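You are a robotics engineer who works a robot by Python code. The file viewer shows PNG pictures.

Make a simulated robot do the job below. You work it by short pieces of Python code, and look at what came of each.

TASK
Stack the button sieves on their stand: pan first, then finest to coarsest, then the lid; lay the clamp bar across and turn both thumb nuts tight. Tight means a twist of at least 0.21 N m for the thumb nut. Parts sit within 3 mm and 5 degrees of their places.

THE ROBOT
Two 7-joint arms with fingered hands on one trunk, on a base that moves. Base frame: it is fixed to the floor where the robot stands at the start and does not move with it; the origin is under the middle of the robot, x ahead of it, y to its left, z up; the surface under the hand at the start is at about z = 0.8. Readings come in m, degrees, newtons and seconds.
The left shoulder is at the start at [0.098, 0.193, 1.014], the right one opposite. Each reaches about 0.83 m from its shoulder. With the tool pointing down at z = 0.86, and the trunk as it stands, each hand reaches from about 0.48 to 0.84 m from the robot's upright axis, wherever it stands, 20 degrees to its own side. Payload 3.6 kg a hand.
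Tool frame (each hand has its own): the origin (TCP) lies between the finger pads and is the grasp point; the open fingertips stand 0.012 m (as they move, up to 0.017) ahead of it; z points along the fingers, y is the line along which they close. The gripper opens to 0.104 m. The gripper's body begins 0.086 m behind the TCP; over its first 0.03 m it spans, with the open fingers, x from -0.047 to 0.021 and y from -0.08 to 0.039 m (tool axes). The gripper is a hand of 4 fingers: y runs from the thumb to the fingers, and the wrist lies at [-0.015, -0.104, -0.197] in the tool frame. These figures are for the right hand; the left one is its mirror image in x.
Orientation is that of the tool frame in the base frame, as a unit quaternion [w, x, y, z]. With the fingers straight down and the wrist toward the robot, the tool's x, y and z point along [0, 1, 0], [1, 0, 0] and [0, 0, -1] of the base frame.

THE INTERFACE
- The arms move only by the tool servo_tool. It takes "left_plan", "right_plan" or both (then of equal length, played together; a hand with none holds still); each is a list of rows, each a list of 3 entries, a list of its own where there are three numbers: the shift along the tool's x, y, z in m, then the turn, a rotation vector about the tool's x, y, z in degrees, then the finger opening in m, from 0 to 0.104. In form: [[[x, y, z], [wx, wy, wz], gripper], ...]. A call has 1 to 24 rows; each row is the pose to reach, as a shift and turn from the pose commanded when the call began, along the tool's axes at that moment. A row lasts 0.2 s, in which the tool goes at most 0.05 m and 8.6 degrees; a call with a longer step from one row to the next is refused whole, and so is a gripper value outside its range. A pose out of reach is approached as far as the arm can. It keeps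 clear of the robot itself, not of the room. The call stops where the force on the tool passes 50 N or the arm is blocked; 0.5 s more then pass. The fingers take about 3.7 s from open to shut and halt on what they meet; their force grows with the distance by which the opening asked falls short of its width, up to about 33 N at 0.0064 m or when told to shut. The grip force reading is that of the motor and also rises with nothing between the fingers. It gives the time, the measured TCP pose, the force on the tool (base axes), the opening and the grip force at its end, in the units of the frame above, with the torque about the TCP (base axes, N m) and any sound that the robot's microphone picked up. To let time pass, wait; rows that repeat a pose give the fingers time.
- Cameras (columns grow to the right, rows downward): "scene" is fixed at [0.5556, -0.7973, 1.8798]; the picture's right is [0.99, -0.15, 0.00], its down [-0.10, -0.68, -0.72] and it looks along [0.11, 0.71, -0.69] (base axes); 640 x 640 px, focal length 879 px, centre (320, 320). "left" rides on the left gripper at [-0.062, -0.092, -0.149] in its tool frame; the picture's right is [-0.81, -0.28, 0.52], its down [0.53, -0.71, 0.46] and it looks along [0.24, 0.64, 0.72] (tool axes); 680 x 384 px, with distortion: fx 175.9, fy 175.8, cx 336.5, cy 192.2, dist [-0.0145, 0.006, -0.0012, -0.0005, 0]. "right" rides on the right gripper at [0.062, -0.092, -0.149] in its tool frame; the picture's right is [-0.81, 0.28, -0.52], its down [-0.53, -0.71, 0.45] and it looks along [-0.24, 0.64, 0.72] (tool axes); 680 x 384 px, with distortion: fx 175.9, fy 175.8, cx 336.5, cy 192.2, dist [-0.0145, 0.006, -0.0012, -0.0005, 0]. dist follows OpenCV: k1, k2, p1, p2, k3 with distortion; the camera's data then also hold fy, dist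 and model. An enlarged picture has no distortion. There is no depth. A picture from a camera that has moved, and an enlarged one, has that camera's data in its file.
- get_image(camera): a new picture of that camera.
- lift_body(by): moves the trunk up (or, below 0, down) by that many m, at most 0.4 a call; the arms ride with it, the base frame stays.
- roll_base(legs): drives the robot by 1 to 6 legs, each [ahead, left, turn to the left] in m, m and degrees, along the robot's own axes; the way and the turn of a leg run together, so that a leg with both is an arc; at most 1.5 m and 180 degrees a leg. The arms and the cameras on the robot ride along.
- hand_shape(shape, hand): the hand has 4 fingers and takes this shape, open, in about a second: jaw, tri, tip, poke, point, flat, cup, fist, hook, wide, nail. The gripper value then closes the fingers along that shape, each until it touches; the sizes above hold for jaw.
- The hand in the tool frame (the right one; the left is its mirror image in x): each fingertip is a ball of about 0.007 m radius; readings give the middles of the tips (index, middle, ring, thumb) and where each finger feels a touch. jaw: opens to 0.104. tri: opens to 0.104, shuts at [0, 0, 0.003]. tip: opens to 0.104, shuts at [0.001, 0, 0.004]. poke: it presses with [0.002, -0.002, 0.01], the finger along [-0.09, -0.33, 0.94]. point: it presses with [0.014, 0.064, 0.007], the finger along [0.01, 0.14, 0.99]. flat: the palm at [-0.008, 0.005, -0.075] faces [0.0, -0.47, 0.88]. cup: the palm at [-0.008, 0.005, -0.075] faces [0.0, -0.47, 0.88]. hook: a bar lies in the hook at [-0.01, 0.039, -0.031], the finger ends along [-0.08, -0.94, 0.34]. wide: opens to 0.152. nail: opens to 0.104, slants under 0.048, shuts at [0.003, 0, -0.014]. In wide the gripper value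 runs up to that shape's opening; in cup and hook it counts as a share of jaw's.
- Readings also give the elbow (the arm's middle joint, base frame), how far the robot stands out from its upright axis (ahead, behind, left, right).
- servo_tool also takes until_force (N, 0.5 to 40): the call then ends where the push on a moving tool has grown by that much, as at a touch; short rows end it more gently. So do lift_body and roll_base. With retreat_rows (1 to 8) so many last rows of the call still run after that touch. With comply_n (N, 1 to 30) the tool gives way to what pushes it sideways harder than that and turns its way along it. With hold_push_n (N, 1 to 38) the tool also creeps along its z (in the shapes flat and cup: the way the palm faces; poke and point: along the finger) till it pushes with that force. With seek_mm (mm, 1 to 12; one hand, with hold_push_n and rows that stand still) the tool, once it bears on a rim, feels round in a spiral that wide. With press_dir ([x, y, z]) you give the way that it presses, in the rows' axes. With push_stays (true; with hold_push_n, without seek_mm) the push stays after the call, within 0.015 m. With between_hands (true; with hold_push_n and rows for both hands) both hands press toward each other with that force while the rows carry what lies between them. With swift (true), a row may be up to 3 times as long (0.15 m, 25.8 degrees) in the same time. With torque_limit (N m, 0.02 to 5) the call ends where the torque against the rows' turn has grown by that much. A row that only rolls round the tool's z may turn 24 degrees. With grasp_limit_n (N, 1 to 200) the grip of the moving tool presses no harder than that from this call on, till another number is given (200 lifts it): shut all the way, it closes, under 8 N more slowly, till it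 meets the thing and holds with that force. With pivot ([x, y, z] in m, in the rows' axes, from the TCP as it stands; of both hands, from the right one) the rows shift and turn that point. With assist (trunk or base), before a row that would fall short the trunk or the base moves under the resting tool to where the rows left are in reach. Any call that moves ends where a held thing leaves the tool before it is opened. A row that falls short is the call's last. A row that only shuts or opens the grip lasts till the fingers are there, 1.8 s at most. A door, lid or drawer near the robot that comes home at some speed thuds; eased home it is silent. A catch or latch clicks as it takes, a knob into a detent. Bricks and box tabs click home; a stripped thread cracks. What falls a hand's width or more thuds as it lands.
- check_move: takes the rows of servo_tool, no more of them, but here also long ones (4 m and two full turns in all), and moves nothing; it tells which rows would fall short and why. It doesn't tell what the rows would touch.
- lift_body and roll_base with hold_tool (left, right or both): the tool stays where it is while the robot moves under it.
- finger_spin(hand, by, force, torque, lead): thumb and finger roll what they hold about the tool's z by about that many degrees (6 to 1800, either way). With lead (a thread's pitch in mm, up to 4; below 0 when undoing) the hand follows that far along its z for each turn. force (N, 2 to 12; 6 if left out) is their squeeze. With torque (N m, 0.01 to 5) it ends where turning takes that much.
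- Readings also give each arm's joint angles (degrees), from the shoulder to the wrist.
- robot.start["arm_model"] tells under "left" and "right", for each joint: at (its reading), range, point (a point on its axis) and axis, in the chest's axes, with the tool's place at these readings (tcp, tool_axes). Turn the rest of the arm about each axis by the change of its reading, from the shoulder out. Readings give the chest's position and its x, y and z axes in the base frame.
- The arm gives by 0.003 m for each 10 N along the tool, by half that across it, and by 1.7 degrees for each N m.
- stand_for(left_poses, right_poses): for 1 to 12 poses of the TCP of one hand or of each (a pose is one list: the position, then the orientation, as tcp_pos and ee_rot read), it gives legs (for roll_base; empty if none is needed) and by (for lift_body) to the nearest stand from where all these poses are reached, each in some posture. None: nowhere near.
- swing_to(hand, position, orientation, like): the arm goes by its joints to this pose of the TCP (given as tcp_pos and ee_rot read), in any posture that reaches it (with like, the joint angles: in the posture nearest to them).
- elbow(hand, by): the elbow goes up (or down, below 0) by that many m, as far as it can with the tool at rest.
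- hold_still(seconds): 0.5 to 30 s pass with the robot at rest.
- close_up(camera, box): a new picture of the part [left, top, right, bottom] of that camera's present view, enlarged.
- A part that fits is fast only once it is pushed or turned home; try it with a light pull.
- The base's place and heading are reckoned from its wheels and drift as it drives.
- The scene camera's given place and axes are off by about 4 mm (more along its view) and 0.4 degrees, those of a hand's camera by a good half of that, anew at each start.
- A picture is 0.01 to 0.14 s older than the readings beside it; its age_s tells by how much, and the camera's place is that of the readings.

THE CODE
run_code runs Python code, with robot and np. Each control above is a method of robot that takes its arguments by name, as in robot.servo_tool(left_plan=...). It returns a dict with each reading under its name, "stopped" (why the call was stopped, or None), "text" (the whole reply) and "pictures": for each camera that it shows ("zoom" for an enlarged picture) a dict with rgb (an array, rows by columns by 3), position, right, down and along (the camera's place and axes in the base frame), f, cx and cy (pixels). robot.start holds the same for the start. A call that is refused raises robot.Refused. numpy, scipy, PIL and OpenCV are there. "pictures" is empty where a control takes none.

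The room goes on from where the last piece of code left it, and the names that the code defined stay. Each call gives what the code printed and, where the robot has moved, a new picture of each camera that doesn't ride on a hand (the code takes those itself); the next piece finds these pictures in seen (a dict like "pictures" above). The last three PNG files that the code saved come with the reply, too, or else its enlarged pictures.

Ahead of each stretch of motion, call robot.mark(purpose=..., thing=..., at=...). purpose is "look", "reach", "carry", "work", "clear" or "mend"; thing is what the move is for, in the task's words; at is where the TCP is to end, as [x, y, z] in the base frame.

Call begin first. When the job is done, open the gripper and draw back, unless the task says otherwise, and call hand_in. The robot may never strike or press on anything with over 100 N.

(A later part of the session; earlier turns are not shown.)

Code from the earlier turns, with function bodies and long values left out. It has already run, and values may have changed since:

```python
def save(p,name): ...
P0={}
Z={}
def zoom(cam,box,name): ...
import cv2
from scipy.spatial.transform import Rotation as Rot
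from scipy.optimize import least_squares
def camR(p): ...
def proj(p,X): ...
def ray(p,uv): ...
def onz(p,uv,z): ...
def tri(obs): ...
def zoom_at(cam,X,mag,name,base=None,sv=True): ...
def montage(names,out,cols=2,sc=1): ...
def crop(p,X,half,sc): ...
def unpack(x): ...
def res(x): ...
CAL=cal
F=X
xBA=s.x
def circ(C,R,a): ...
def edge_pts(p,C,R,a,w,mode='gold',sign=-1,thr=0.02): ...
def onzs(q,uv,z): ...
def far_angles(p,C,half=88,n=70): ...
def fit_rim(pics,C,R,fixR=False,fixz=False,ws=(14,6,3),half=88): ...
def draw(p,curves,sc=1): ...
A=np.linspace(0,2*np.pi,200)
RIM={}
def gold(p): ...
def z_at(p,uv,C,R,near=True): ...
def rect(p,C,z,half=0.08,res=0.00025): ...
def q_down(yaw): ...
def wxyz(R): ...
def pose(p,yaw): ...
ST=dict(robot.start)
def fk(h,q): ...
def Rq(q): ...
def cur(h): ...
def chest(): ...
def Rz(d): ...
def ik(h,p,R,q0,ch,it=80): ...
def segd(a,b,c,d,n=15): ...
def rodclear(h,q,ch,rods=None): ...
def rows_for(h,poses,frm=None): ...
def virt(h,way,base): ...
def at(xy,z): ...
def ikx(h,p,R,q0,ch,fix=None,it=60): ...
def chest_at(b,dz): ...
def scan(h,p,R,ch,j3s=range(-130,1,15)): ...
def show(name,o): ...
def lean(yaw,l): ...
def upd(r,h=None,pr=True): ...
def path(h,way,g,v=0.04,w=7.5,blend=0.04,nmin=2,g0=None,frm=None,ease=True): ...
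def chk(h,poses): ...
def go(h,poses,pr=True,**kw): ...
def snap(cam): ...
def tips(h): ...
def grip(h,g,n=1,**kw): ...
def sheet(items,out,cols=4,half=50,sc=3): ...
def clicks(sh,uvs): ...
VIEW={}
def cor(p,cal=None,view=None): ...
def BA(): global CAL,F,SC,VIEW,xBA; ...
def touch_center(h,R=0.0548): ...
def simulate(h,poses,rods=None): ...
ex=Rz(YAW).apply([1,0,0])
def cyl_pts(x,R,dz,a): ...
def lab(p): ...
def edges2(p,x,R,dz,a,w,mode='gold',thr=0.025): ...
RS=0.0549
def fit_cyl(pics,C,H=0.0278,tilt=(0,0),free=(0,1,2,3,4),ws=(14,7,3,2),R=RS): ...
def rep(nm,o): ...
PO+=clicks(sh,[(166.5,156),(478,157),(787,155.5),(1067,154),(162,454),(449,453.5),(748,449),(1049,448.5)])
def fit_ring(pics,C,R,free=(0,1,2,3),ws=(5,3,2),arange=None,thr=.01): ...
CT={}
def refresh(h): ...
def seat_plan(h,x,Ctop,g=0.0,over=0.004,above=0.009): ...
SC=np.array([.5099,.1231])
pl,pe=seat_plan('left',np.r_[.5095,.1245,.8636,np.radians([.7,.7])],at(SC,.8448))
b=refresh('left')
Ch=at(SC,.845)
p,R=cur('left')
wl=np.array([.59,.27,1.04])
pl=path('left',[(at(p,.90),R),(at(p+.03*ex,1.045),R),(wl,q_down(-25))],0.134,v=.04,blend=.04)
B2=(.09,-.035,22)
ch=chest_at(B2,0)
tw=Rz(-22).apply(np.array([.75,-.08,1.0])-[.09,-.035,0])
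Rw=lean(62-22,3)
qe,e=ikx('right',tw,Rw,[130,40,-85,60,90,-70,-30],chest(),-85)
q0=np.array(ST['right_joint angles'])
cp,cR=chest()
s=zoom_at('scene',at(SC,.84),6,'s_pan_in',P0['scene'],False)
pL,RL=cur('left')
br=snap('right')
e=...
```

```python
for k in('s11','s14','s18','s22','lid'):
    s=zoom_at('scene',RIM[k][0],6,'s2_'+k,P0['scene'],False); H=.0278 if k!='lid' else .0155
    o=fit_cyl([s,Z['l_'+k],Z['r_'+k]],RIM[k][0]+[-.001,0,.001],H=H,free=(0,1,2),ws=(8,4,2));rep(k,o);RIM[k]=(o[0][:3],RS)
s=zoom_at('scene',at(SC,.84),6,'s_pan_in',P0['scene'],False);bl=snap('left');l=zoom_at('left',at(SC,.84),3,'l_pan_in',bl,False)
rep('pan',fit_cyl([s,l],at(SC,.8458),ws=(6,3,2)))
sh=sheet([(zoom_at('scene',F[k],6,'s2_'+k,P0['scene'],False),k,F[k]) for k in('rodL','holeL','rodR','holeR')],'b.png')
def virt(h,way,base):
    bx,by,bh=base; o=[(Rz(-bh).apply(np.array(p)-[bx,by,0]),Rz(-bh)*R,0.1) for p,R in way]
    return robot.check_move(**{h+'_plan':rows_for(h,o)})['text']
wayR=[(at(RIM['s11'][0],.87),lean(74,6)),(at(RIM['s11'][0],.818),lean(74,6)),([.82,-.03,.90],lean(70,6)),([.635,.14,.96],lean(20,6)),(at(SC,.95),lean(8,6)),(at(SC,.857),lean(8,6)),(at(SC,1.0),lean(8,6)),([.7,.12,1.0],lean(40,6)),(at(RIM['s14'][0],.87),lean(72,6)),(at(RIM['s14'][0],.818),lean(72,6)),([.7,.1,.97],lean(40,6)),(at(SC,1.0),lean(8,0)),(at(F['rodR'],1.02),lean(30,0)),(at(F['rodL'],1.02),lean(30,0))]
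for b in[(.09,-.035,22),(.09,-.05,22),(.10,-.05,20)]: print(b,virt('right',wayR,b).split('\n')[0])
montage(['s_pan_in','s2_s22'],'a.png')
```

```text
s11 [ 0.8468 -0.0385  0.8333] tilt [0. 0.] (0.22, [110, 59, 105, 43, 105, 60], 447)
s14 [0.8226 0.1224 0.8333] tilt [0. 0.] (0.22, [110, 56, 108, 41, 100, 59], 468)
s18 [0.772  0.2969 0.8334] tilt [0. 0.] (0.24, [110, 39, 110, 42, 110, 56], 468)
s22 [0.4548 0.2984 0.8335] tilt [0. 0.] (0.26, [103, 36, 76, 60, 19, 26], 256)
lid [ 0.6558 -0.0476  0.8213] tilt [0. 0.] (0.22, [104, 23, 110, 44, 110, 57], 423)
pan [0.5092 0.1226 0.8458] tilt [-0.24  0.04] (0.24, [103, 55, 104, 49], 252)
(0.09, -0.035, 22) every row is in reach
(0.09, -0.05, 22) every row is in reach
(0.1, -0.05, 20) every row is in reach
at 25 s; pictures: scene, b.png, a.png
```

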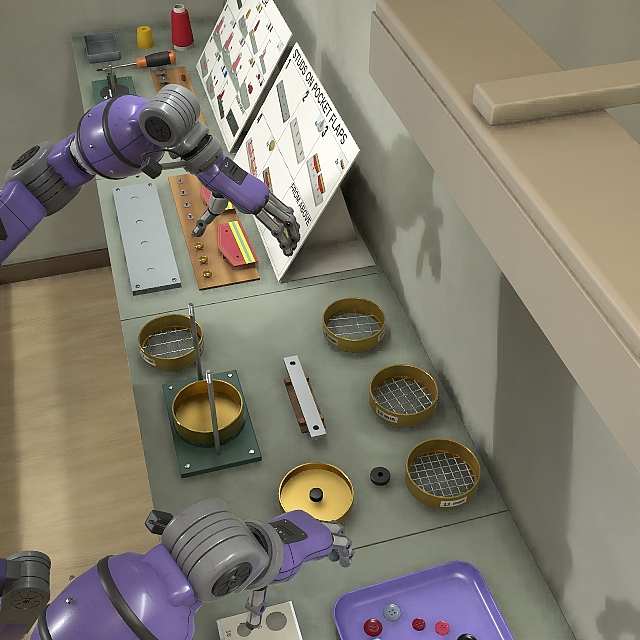

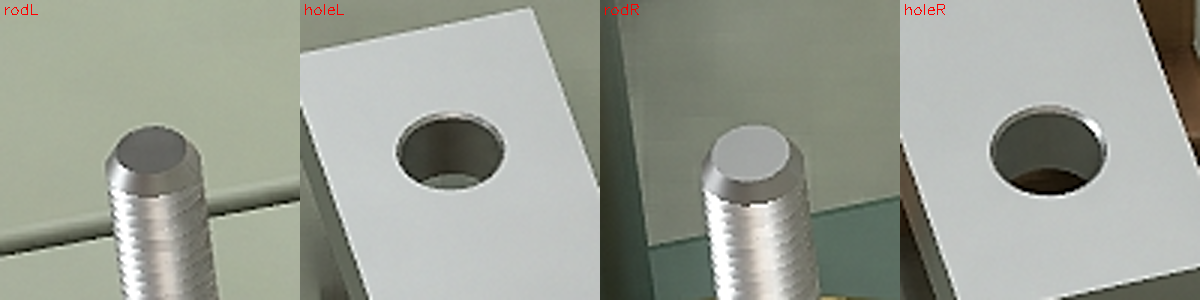

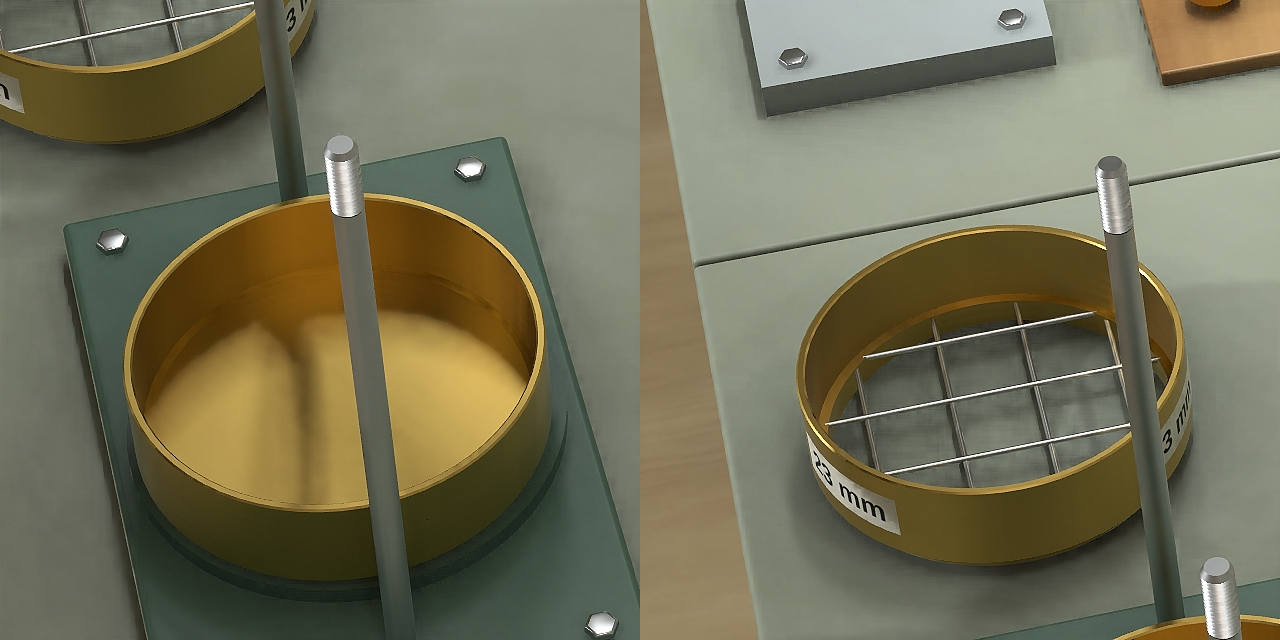

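```python
for p_,k,uv in clicks(sh,[(152,148.5),(450,151),(752,152.5),(1048.5,150.5)]): p_['view']=None; PO.append((p_,k,uv))
d=Rz(-11).apply([.094,-.04,0])*1.006
robot.mark(purpose='reach',thing='11 mm sieve',at=[0.843,-0.040,0.819])
upd(robot.roll_base(legs=[[float(d[0]),float(d[1]),22.0]]))
upd(robot.hand_shape(shape='wide',hand='right'),'right')
br=snap('right');bl=snap('left');br['view']='V4r';bl['view']='V4l'
cv=[circ(*RIM[k],A) for k in RIM if k!='pan']+[circ(F[k],.004,A[::8]) for k in F]
montage([draw(br,cv,2),draw(bl,cv,2)],'a.png',cols=1)
```

```text
t: 26.7
left_tcp_pos: [0.5376, 0.4312, 1.04]
left_ee_rot: [0.002, 0.724, 0.69, 0.001]
left_contact_force: [-0.2, 0.3, 0.3]
left_torque: [0.01, 0.02, 0.0]
left_finger_gap: 0.1346
left_grip_force: 0.0
left_shape: wide
left_fingertips: [[-0.006, 0.0734, -0.0069], [0.0112, 0.0736, -0.0058], [0.0276, 0.0741, -0.0094], [-0.0001, -0.0743, -0.0068]]
left_joint angles: [142.8, 56.1, -70.2, 85.9, 92.3, -86.2, 7.4]
left_elbow: [0.1928, 0.4705, 1.0797]
right_tcp_pos: [0.7515, -0.0854, 1.0003]
right_ee_rot: [0.025, 0.242, 0.97, -0.007]
right_contact_force: [0.9, 0.3, -0.4]
right_torque: [-0.02, -0.02, 0.0]
right_finger_gap: 0.1038
right_grip_force: 0.1
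right_shape: jaw
right_fingertips: [[0.0056, 0.0578, 0.0035], [-0.0112, 0.0585, 0.0039], [-0.0281, 0.0601, -0.0003], [-0.0003, -0.0592, 0.0022]]
right_joint angles: [147.0, 59.5, -84.4, 83.0, 104.2, -77.1, -14.8]
right_elbow: [0.5087, -0.3528, 1.0795]
trunk travel left (down, up): [-0.242, 0.294]
robot x, y, heading: [0.0894, -0.0371, 22.2]
stands out: [0.681, 0.293, 0.506, 0.51]
chest position: [0.168, -0.0099, 1.0262]
chest axes: [[0.7385, 0.2983, -0.6046], [-0.3744, 0.9273, 0.0001], [0.5607, 0.2263, 0.7965]]
t: 27.6
right_tcp_pos: [0.7515, -0.0853, 1.0005]
right_ee_rot: [0.025, 0.242, 0.97, -0.007]
right_contact_force: [-0.3, -0.3, 0.7]
right_torque: [-0.01, -0.01, -0.01]
right_finger_gap: 0.1496
right_grip_force: 0.1
right_shape: wide
right_fingertips: [[0.0057, 0.0823, -0.0129], [-0.0117, 0.0805, -0.0124], [-0.028, 0.081, -0.0158], [0.0, -0.0836, -0.0147]]
right_joint angles: [147.0, 59.5, -84.4, 83.0, 104.2, -77.1, -14.8]
right_elbow: [0.5087, -0.3528, 1.0795]
robot x, y, heading: [0.0897, -0.0372, 22.2]
chest position: [0.168, -0.01, 1.0263]
at 28 s; pictures: scene, a.png
```

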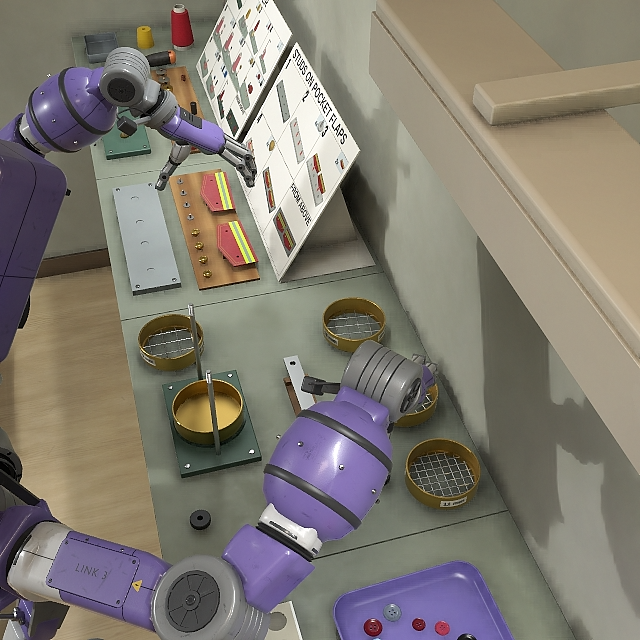

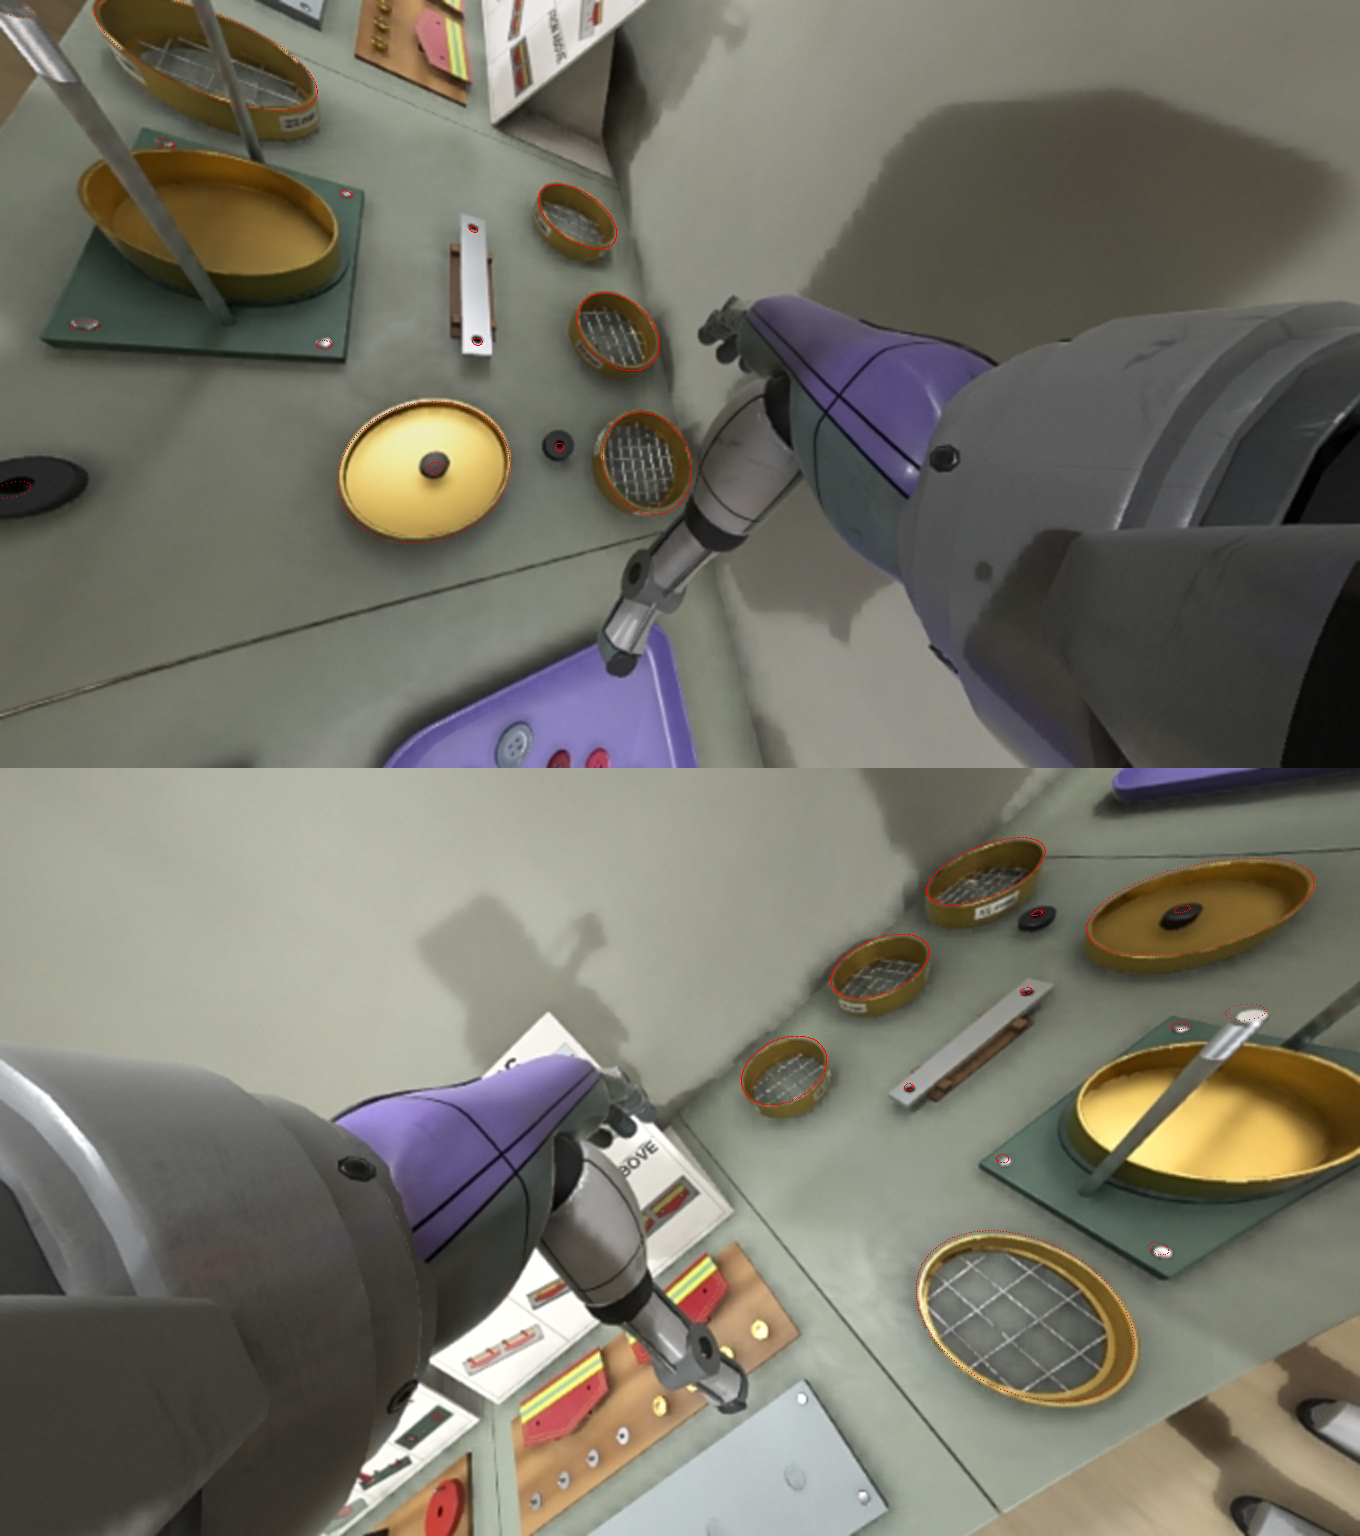

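```python
items=[]
for cam,bb,ks in(('right',br,('b_fl','b_fr','b_nr','holeL','holeR','knob','nutF')),('left',bl,('b_fl','b_nl','b_fr','rodL','holeL','holeR','nutF'))):
    for k in ks:
        p_=zoom_at(cam,F[k],6 if k not in('rodL','b_nr') else 3.5,cam[0]+'4_'+k,bb,False);p_['view']=bb['view'];p_['stand']=1;items.append((p_,k,F[k]))
sh=sheet(items,'a.png')
```

```text
at 28 s; pictures: a.png
```

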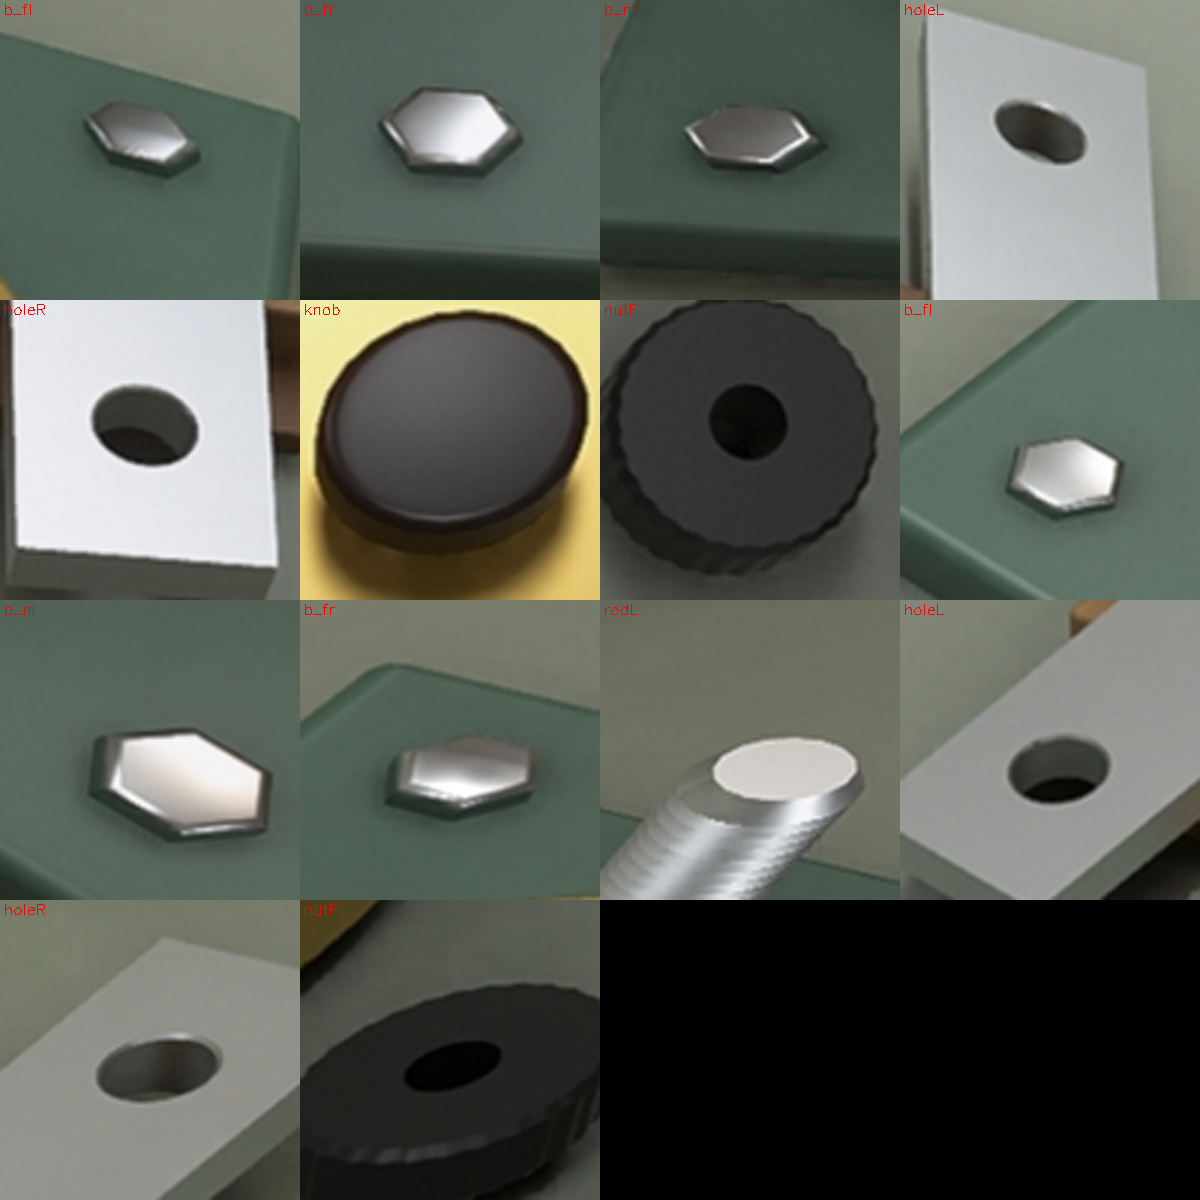

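```python
PO+=clicks(sh,[(137,131),(449,128),(748,135),(1041,132),(145.5,425),(456,416),(748.5,421.5),(1066,471),(186,779),(469,770),(785.5,769),(1059,768.5),(159.5,1067.5),(453,1066)])
STAND={0:np.zeros(3),1:np.zeros(3)};NOW=1
def toW(X,s): return Rz(np.degrees(s[2])).apply(np.array(X,float)-[.5,.1,0])+[.5+s[0],.1+s[1],0]
def cor(p,cal=None,view=None,stand=None):
    e=(cal or CAL)[p['cam']]+(VIEW if view is None else view).get(p.get('view'),0); R=camR(p); q=dict(p)
    pos=p['position']+R.T@e[:3]; R2=cv2.Rodrigues(np.array(e[3:]))[0].T@R
    if p['cam']!='scene' and p.get('stand',0):
        s=(stand or STAND)[p['stand']]; c,sn=np.cos(s[2]),np.sin(s[2]); M=np.array([[c,-sn,0],[sn,c,0],[0,0,1]])
        pos=M@(pos-[.5,.1,0])+[.5+s[0],.1+s[1],0]; R2=R2@M.T
    q['position']=pos;q['right'],q['down'],q['along']=R2; return q
def BA():
    global CAL,F,xBA,VIEW,STAND
    vs=sorted({p['view'] for p,_,_ in PO if p['view']});nv=38+6*len(vs);ss=[k for k in STAND if k]
    def up(x): return {v:x[38+6*i:44+6*i] for i,v in enumerate(vs)},{0:np.zeros(3),**{k:x[nv+3*i:nv+3*i+3] for i,k in enumerate(ss)}}
    def res(x):
        cal,X=unpack(x); vw,st=up(x); r=[]
        for p,k,uv in PO: r+=list((proj(cor(p,cal,vw,st),X[k])[0]-uv)/((0.7 if k[0]=='b' or k=='knob' else 0.4)*(1.5 if str(p['view'])[0]=='V' else 1)))
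        r+=list(cal['scene']/np.r_[.004,.004,.008,[np.radians(.4)]*3])
        for c in('left','right'): r+=list(cal[c]/np.r_[.0022,.0022,.003,[np.radians(.25)]*3])
        for v in vs: r+=list(vw[v]/np.r_[[.0003]*3,[np.radians(.06)]*3])
        return np.array(r)
    s=least_squares(res,np.r_[xBA[:38],np.zeros(6*len(vs)+3*len(ss))],x_scale=.001,max_nfev=8); CAL,F=unpack(s.x); xBA=s.x; VIEW,STAND=up(s.x)
    print('max res',np.abs(s.fun).max(),np.argmax(np.abs(s.fun)),'rms',s.fun.std(),'stand',STAND)
    for c in CAL: print(c,CAL[c][:3]*1000,np.degrees(CAL[c][3:]))
    print(s.x[18:30],np.degrees(s.x[[20,28]])); print(F)
BA()
def cur(h): s=STAND[NOW]; return toW(ST[h+'_tcp_pos'],s),Rz(np.degrees(s[2]))*Rq(ST[h+'_ee_rot'])
def chest(): s=STAND[NOW]; return toW(ST['chest position'],s),Rz(np.degrees(s[2])).as_matrix()@np.array(ST['chest axes'],float).T
def snap(cam):
    p=robot.get_image(camera=cam)['pictures'][cam]; p['cam']=cam; p['stand']=NOW; return p
def refresh(h):
    b=snap(h); R=Rot.from_matrix(camR(b).T)*CT[h][1].inv(); ST[h+'_tcp_pos']=list(b['position']-R.apply(CT[h][0])); ST[h+'_ee_rot']=wxyz(R); return b
def zm(cam,X,mag,name,base=None):
    q=zoom_at(cam,X,mag,name,base if base is not None else (P0['scene'] if cam=='scene' else None),False); q['stand']=NOW; return q
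SC=xBA[18:20].copy()
for k in('s11','s14','s18','s22','lid'):
    o=fit_cyl([Z['s2_'+k],Z['l_'+k],Z['r_'+k]],RIM[k][0],H=.0278 if k!='lid' else .0155,free=(0,1,2),ws=(6,3,2));rep(k,o);RIM[k]=(o[0][:3],RS)
OFF={'right':np.array([-.003,.0025,-.0165]),'left':np.array([.003,.0025,-.0165])}
refresh('right');Rg=lean(74,6);tg=RIM['s11'][0]-Rg.apply(OFF['right'])
pl=path('right',[(at(tg,.90),Rg),(at(tg,.86),Rg)],0.13,v=.03,blend=.03)
if chk('right',pl):
    robot.mark(purpose='reach',thing='11 mm sieve',at=tg.tolist())
    go('right',pl)
    b=refresh('right');p1=zm('right',RIM['s11'][0],2.5,'a1',b);p2=zm('left',RIM['s11'][0],4,'a2');p3=zm('scene',RIM['s11'][0],4,'a3')
    o=fit_cyl([p1],RIM['s11'][0],free=(0,1,2));rep('s11',o)
    montage([draw(q,[circ(*RIM['s11'],A)]) for q in(p1,p2,p3)],'a.png')
```

```text
max res 1.8245856928498623 192 rms 0.4966185335072108 stand {0: array([0., 0., 0.]), 1: array([ 0.0014, -0.0008, -0.0047])}
scene [-7.2341 -2.373  -2.0738] [ 0.3967  0.0696 -0.1271]
left [-0.7273  1.1226  3.1161] [0.131  0.133  0.0226]
right [-1.034  -0.7927 -1.9262] [0.0589 0.2063 0.0179]
[0.5099 0.1235 0.1321 0.0499 0.0829 0.8141 0.0718 0.9956 0.6631 0.1439 0.1324 0.8233] [7.5704 7.5885]
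{'b_fl': array([0.5484, 0.2123, 0.8141]), 'b_nl': array([0.4495, 0.1991, 0.8141]), 'b_nr': array([0.4713, 0.0348, 0.8141]), 'b_fr': array([0.5702, 0.048 , 0.8141]), 'rodR': array([0.5193, 0.0524, 0.9956]), 'rodL': array([0.5004, 0.1947, 0.9956]), 'holeR': array([0.6726, 0.0728, 0.8233]), 'holeL': array([0.6537, 0.2151, 0.8233]), 'knob': array([ 0.6555, -0.047 ,  0.8209]), 'nutF': array([ 0.7562, -0.0222,  0.8134]), 'nutN': array([ 0.4858, -0.0603,  0.8134])}
s11 [ 0.8464 -0.0379  0.8336] tilt [0. 0.] (0.24, [110, 57, 105, 47, 108, 60], 420)
s14 [0.8222 0.1229 0.8335] tilt [0. 0.] (0.26, [110, 57, 107, 42, 105, 60], 434)
s18 [0.7717 0.2973 0.8335] tilt [0. 0.] (0.24, [110, 40, 110, 46, 110, 55], 456)
s22 [0.4548 0.2987 0.8334] tilt [0. 0.] (0.32, [103, 38, 75, 60, 19, 39], 263)
lid [ 0.6556 -0.047   0.8216] tilt [0. 0.] (0.25, [104, 23, 110, 47, 110, 54], 399)
8 rows: every row is in reach
right fingertips at the last pose, as now bent (base frame): [[0.858, 0.043, 0.873], [0.874, 0.037, 0.873], [0.891, 0.033, 0.878], [0.819, -0.118, 0.874]]
t: 29.8
right_tcp_pos: [0.8436, -0.0383, 0.8586]
right_ee_rot: [0.051, 0.135, 0.99, -0.006]
right_contact_force: [0.2, 0.6, 1.0]
right_torque: [-0.01, 0.01, 0.0]
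right_finger_gap: 0.1306
right_grip_force: 0.0
right_shape: wide
right_fingertips: [[0.0061, 0.0714, -0.0049], [-0.0111, 0.0717, -0.0037], [-0.0267, 0.0716, -0.0079], [0.0002, -0.0734, -0.0059]]
right_joint angles: [129.2, 44.0, -84.2, 55.4, 108.6, -65.6, -46.4]
right_elbow: [0.5561, -0.2724, 1.0238]
right joints allow a turn about the tool's z of: [160.0, -20.0]
robot x, y, heading: [0.0897, -0.0372, 22.2]
chest position: [0.1681, -0.01, 1.0259]
s11 [ 0.8462 -0.0388  0.8342] tilt [0. 0.] (0.01, [57, 53], 114)
at 30 s; pictures: scene, a.png
```

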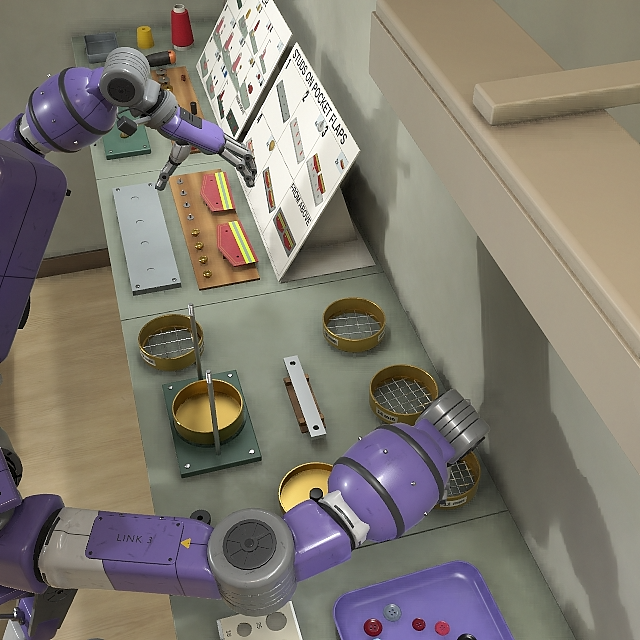

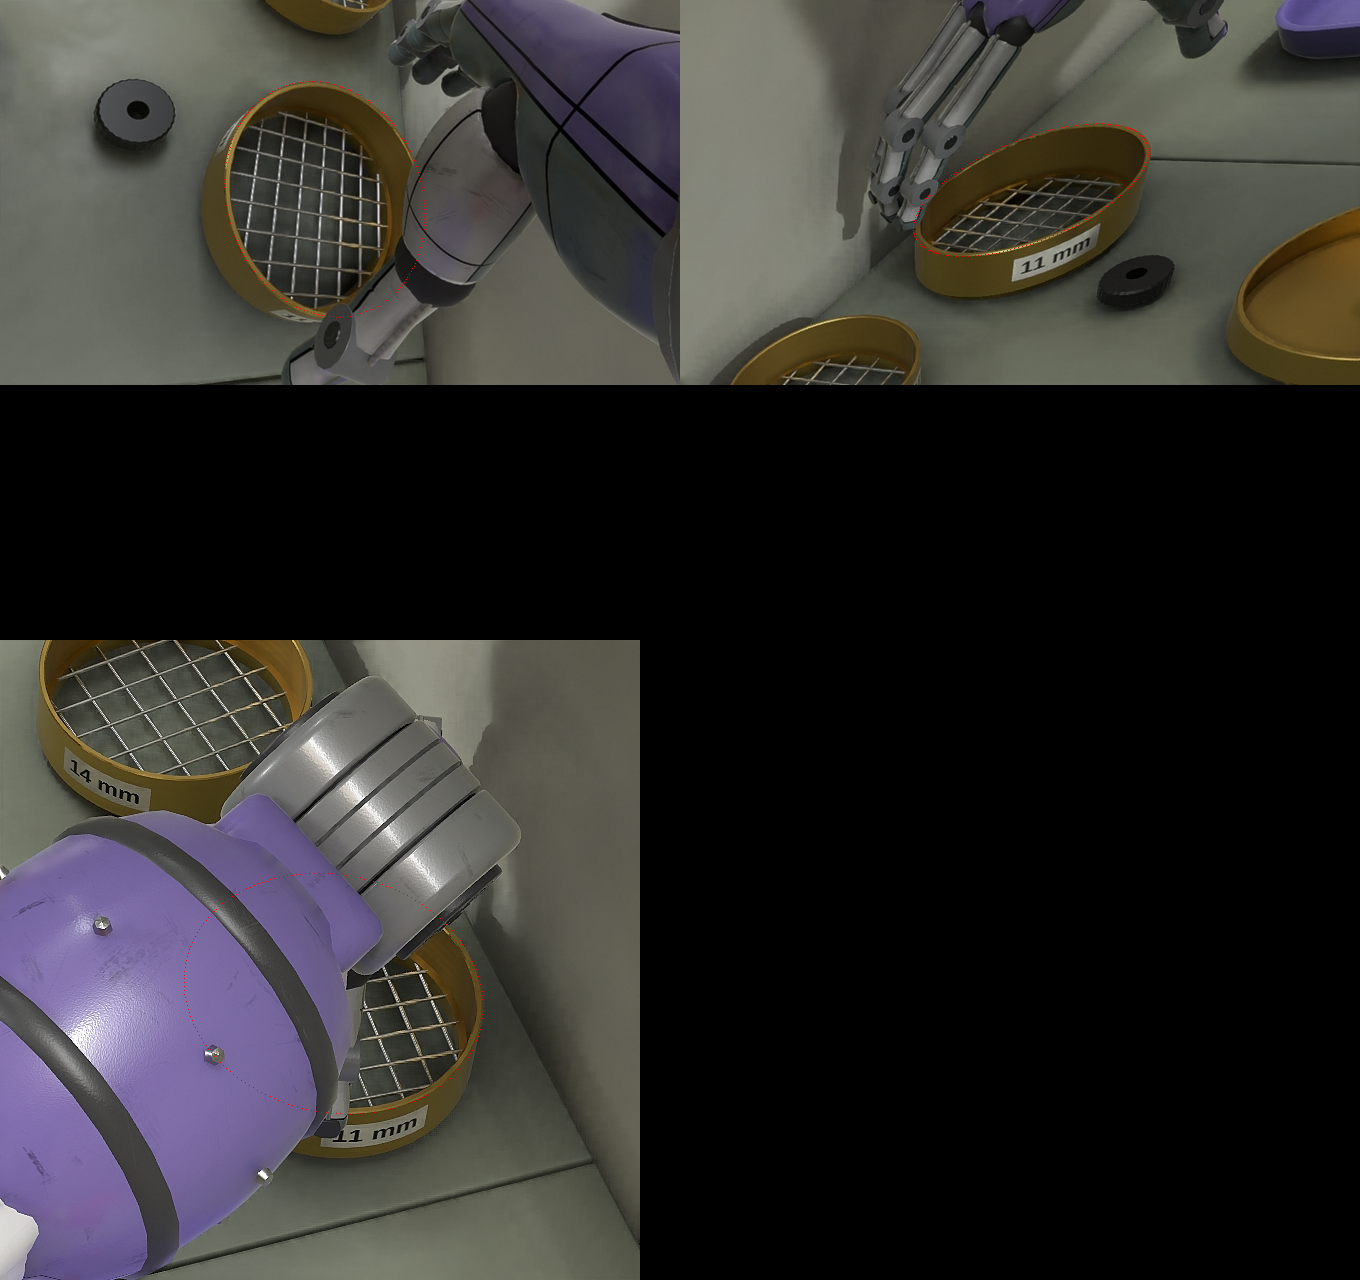

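```python
tg=np.array([.8463,-.0385,.8338])-Rg.apply(OFF['right'])
robot.mark(purpose='reach',thing='11 mm sieve',at=tg.tolist())
go('right',path('right',[(tg,Rg)],0.13,v=.018),pr=False)
print(ST['right_contact_force'],ST['stopped'])
grip('right',0.0,grasp_limit_n=12)
print(touch_center('right'))
YAW=np.degrees(xBA[20]); ex=Rz(YAW).apply([1,0,0]); ey=Rz(YAW).apply([0,1,0])
b=refresh('right');p,R=cur('right');Rp_=lean(YAW,6);c=touch_center('right')[0];o=Rp_.apply([c[0]-.001,c[1]+.001,-.0155])
way=[(at(p+[-.008,0,0],.875),R),(at(SC+.15*ex[:2]-.02*ey[:2],.985)-o,lean(28,6)),(at(SC+.07*ex[:2],.985)-o,lean(12,6)),(at(SC,.95)-o,Rp_),(at(SC,.894)-o,Rp_)]
pl=path('right',way,0.0,v=.03,blend=.04); simulate('right',pl); chk('right',pl)
p1=zm('right',RIM['s11'][0]+[0,0,-.015],2.5,'a1',b);rep('held',fit_cyl([p1],RIM['s11'][0]));save(p1,'a.png')
```

```text
[-0.2, 0.7, -0.4] None
t: 33.1
right_tcp_pos: [0.8434, -0.0386, 0.8175]
right_ee_rot: [0.052, 0.138, 0.989, -0.006]
right_contact_force: [-0.2, -0.7, 0.1]
right_mean force: [-0.1, -0.24, 0.3]
right_torque: [0.02, 0.02, 0.03]
right_finger_gap: 0.1132
right_grip_force: 12.1
right_shape: wide
right_fingertips: [[0.006, 0.0615, -0.001], [-0.0105, 0.0598, 0.0027], [-0.0268, 0.0587, 0.0004], [0.0001, -0.0579, 0.0005]]
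right_touch: [[0.0062, 0.0554, -0.0172], [-0.0109, 0.0562, 0.0035], -, [-0.0001, -0.0515, -0.0068]]
right_joint angles: [124.2, 44.5, -83.5, 56.8, 107.4, -61.2, -47.2]
right_elbow: [0.5531, -0.2727, 1.0066]
right joints allow a turn about the tool's z of: [160.0, -20.0]
robot x, y, heading: [0.0897, -0.0372, 22.2]
chest position: [0.168, -0.01, 1.0259]
(array([-0.0048,  0.0024,  0.0541]), array([-0., -0., -0., -0.]))
[ 0.843 -0.041  0.831] e0.000 [126.  45. -84.  57. 107. -62. -46.] clear 240 upper tcp-rod 336 elbow [ 0.55 -0.28  1.01]
[ 0.84  -0.041  0.854] e0.000 [128.  45. -83.  59. 107. -64. -44.] clear 241 upper tcp-rod 333 elbow [ 0.55 -0.28  1.02]
[ 0.829 -0.034  0.877] e0.000 [131.  46. -84.  63. 105. -65. -38.] clear 230 cam tcp-rod 321 elbow [ 0.55 -0.29  1.03]
[ 0.81  -0.016  0.889] e0.000 [133.  48. -86.  72. 100. -63. -24.] clear 198 cam tcp-rod 299 elbow [ 0.55 -0.3   1.04]
[0.79  0.003 0.899] e0.000 [136.  49. -89.  80.  95. -61. -10.] clear 164 cam tcp-rod 275 elbow [ 0.54 -0.3   1.05]
[0.77  0.022 0.91 ] e0.000 [139.  48. -90.  86.  89. -62.   3.] clear 134 cam tcp-rod 252 elbow [ 0.54 -0.3   1.06]
[0.75  0.041 0.921] e0.000 [141.  46. -92.  91.  84. -64.  16.] clear 109 cam tcp-rod 230 elbow [ 0.54 -0.29  1.07]
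[0.729 0.06  0.931] e0.000 [144.  44. -92.  95.  80. -68.  28.] clear 93 cam tcp-rod 210 elbow [ 0.55 -0.28  1.08]
[0.709 0.079 0.942] e0.000 [146.  41. -93.  98.  78. -72.  39.] clear 88 cam tcp-rod 191 elbow [ 0.55 -0.26  1.1 ]
[0.689 0.098 0.952] e0.000 [148.  37. -93.  99.  77. -76.  49.] clear 96 cam tcp-rod 175 elbow [ 0.55 -0.24  1.11]
[0.668 0.116 0.963] e0.000 [150.  32. -93. 100.  76. -81.  58.] clear 102 flange tcp-rod 162 elbow [ 0.55 -0.22  1.12]
[0.644 0.128 0.968] e0.000 [152.  28. -93. 101.  77. -86.  67.] clear 93 flange tcp-rod 145 elbow [ 0.54 -0.2   1.13]
[0.615 0.132 0.969] e0.000 [154.  26. -93. 104.  78. -91.  78.] clear 81 palm tcp-rod 124 elbow [ 0.54 -0.19  1.14]
[0.585 0.135 0.968] e0.000 [155.  22. -93. 107.  80. -96.  88.] clear 72 palm tcp-rod 103 elbow [ 0.54 -0.17  1.15]
[0.558 0.134 0.96 ] e0.000 [156.  20. -93. 111.  82. -99.  96.] clear 60 palm tcp-rod 83 elbow [ 0.53 -0.16  1.16]
[0.531 0.131 0.947] e0.000 [ 155.   19.  -93.  115.   83. -101.  103.] clear 45 palm tcp-rod 71 elbow [ 0.53 -0.15  1.16]
[0.511 0.128 0.93 ] e0.000 [ 155.   17.  -93.  119.   84. -102.  110.] clear 35 palm tcp-rod 67 elbow [ 0.53 -0.14  1.15]
[0.506 0.127 0.903] e0.000 [ 153.   16.  -95.  121.   81. -101.  114.] clear 32 palm tcp-rod 67 elbow [ 0.54 -0.13  1.14]
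[0.506 0.127 0.885] e0.000 [ 151.   16.  -97.  122.   79. -100.  116.] clear 32 palm tcp-rod 67 elbow [ 0.54 -0.13  1.13]
[0.506 0.127 0.878] e0.000 [ 150.   16.  -98.  122.   78. -100.  116.] clear 32 palm tcp-rod 67 elbow [ 0.54 -0.13  1.13]
20 rows: every row is in reach
right fingertips at the last pose, as now bent (base frame): [[0.565, 0.144, 0.878], [0.565, 0.127, 0.876], [0.567, 0.111, 0.88], [0.447, 0.122, 0.876]]
held [ 0.8472 -0.0403  0.8333] tilt [-0.32  0.28] (0.05, [64, 42], 105)
at 33 s; pictures: scene, a.png
```

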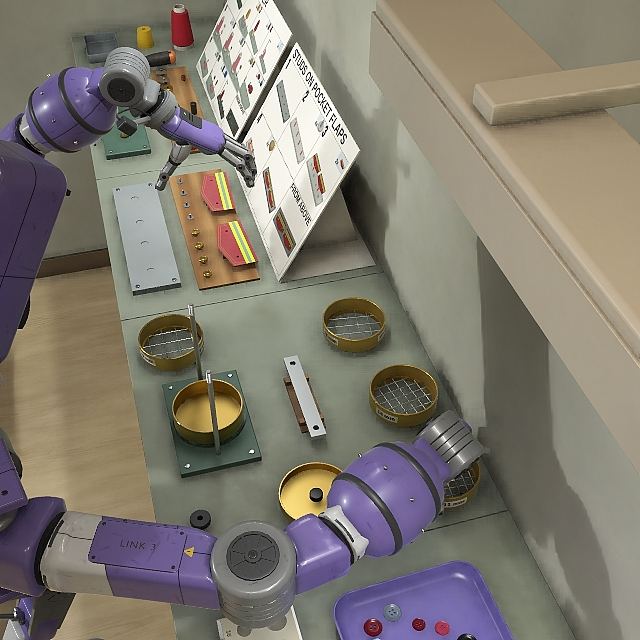

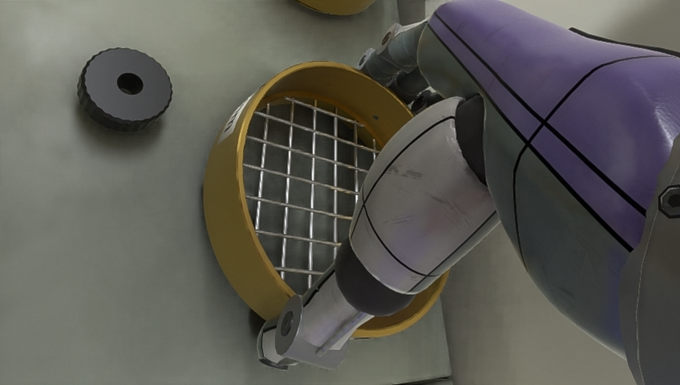

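```python
def in_tool(h,C): p,R=cur(h); return R.inv().apply(np.array(C)-p)
oh=in_tool('right',[.8472,-.0403,.8333]);print(oh);o=Rp_.apply(oh+[-.001,.001,.001])
way=[(at(p+[-.008,0,0],.875),R),(at(SC+.15*ex[:2]-.02*ey[:2],.985)-o,lean(28,6)),(at(SC+.07*ex[:2],.985)-o,lean(12,6)),(at(SC,.95)-o,Rp_),(at(SC,.896)-o,Rp_)]
robot.mark(purpose='carry',thing='11 mm sieve',at=(at(SC,.874)-o).tolist())
go('right',path('right',way,0.0,v=.03,blend=.04))
def look_held(h,oh,below,H=.0278,other=True):
    b=refresh(h);p,R=cur(h);Ch=p+R.apply(oh);oth='left' if h=='right' else 'right'
    ps=[zm(h,Ch+[0,0,-.02],2.3,'a1',b),zm(oth,Ch+[0,0,-.02],3,'a2'),zm('scene',Ch+[0,0,-.02],5.5,'a3')]
    res=[]
    for pics in([ps[0]],[ps[1]],ps):
        o=fit_cyl(pics,Ch if not res else res[0][:3],H=H,tilt=(0,0) if not res else res[0][3:],ws=(14,7,3,2) if not res else (8,4,2));rep([q['cam'] for q in pics],o);res.append(o[0])
    x=res[0]
    montage([draw(q,[cyl_pts(x,RS,0,A),cyl_pts(x,RS,-H,A),circ(below,RS,A),circ(below-[0,0,.0278],RS,A)]) for q in ps]+[b['rgb']],'a.png')
    return res,ps
panC=np.array([.5091,.1230,.8460])
res,ps=look_held('right',oh+[0,0,.002],panC)
```

```text
[-0.0037  0.0014 -0.0153]
t: 37.5
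right_tcp_pos: [0.5049, 0.1297, 0.8806]
right_ee_rot: [0.039, 0.655, 0.754, -0.034]
right_contact_force: [-0.5, -0.3, -1.7]
right_torque: [-0.01, 0.02, 0.0]
right_finger_gap: 0.1125
right_grip_force: 12.3
right_shape: wide
right_fingertips: [[0.006, 0.0615, -0.001], [-0.0109, 0.0604, 0.0044], [-0.0273, 0.0581, 0.0], [0.0002, -0.0591, 0.0014]]
right_touch: [[0.0063, 0.0546, -0.0151], [-0.0103, 0.055, 0.004], -, [0.0002, -0.0531, -0.0103]]
right_joint angles: [149.0, 16.0, -96.9, 122.4, 77.2, -100.7, 115.6]
right_elbow: [0.5447, -0.1286, 1.1259]
right joints allow a turn about the tool's z of: [100.0, -260.0]
robot x, y, heading: [0.0897, -0.0372, 22.2]
chest position: [0.1677, -0.0087, 1.0268]
['right'] [0.5085 0.1262 0.8954] tilt [0.29 0.24] (0.1, [55, 5], 58)
['left'] [0.4966 0.1481 0.9117] tilt [-4.86 -0.4 ] (0.21, [10, 3], 12)
['right', 'left', 'scene'] [0.5085 0.1262 0.8953] tilt [0.17 0.09] (0.12, [55, 5, 1, 2, 1, 0], 60)
at 38 s; pictures: scene, a.png
```

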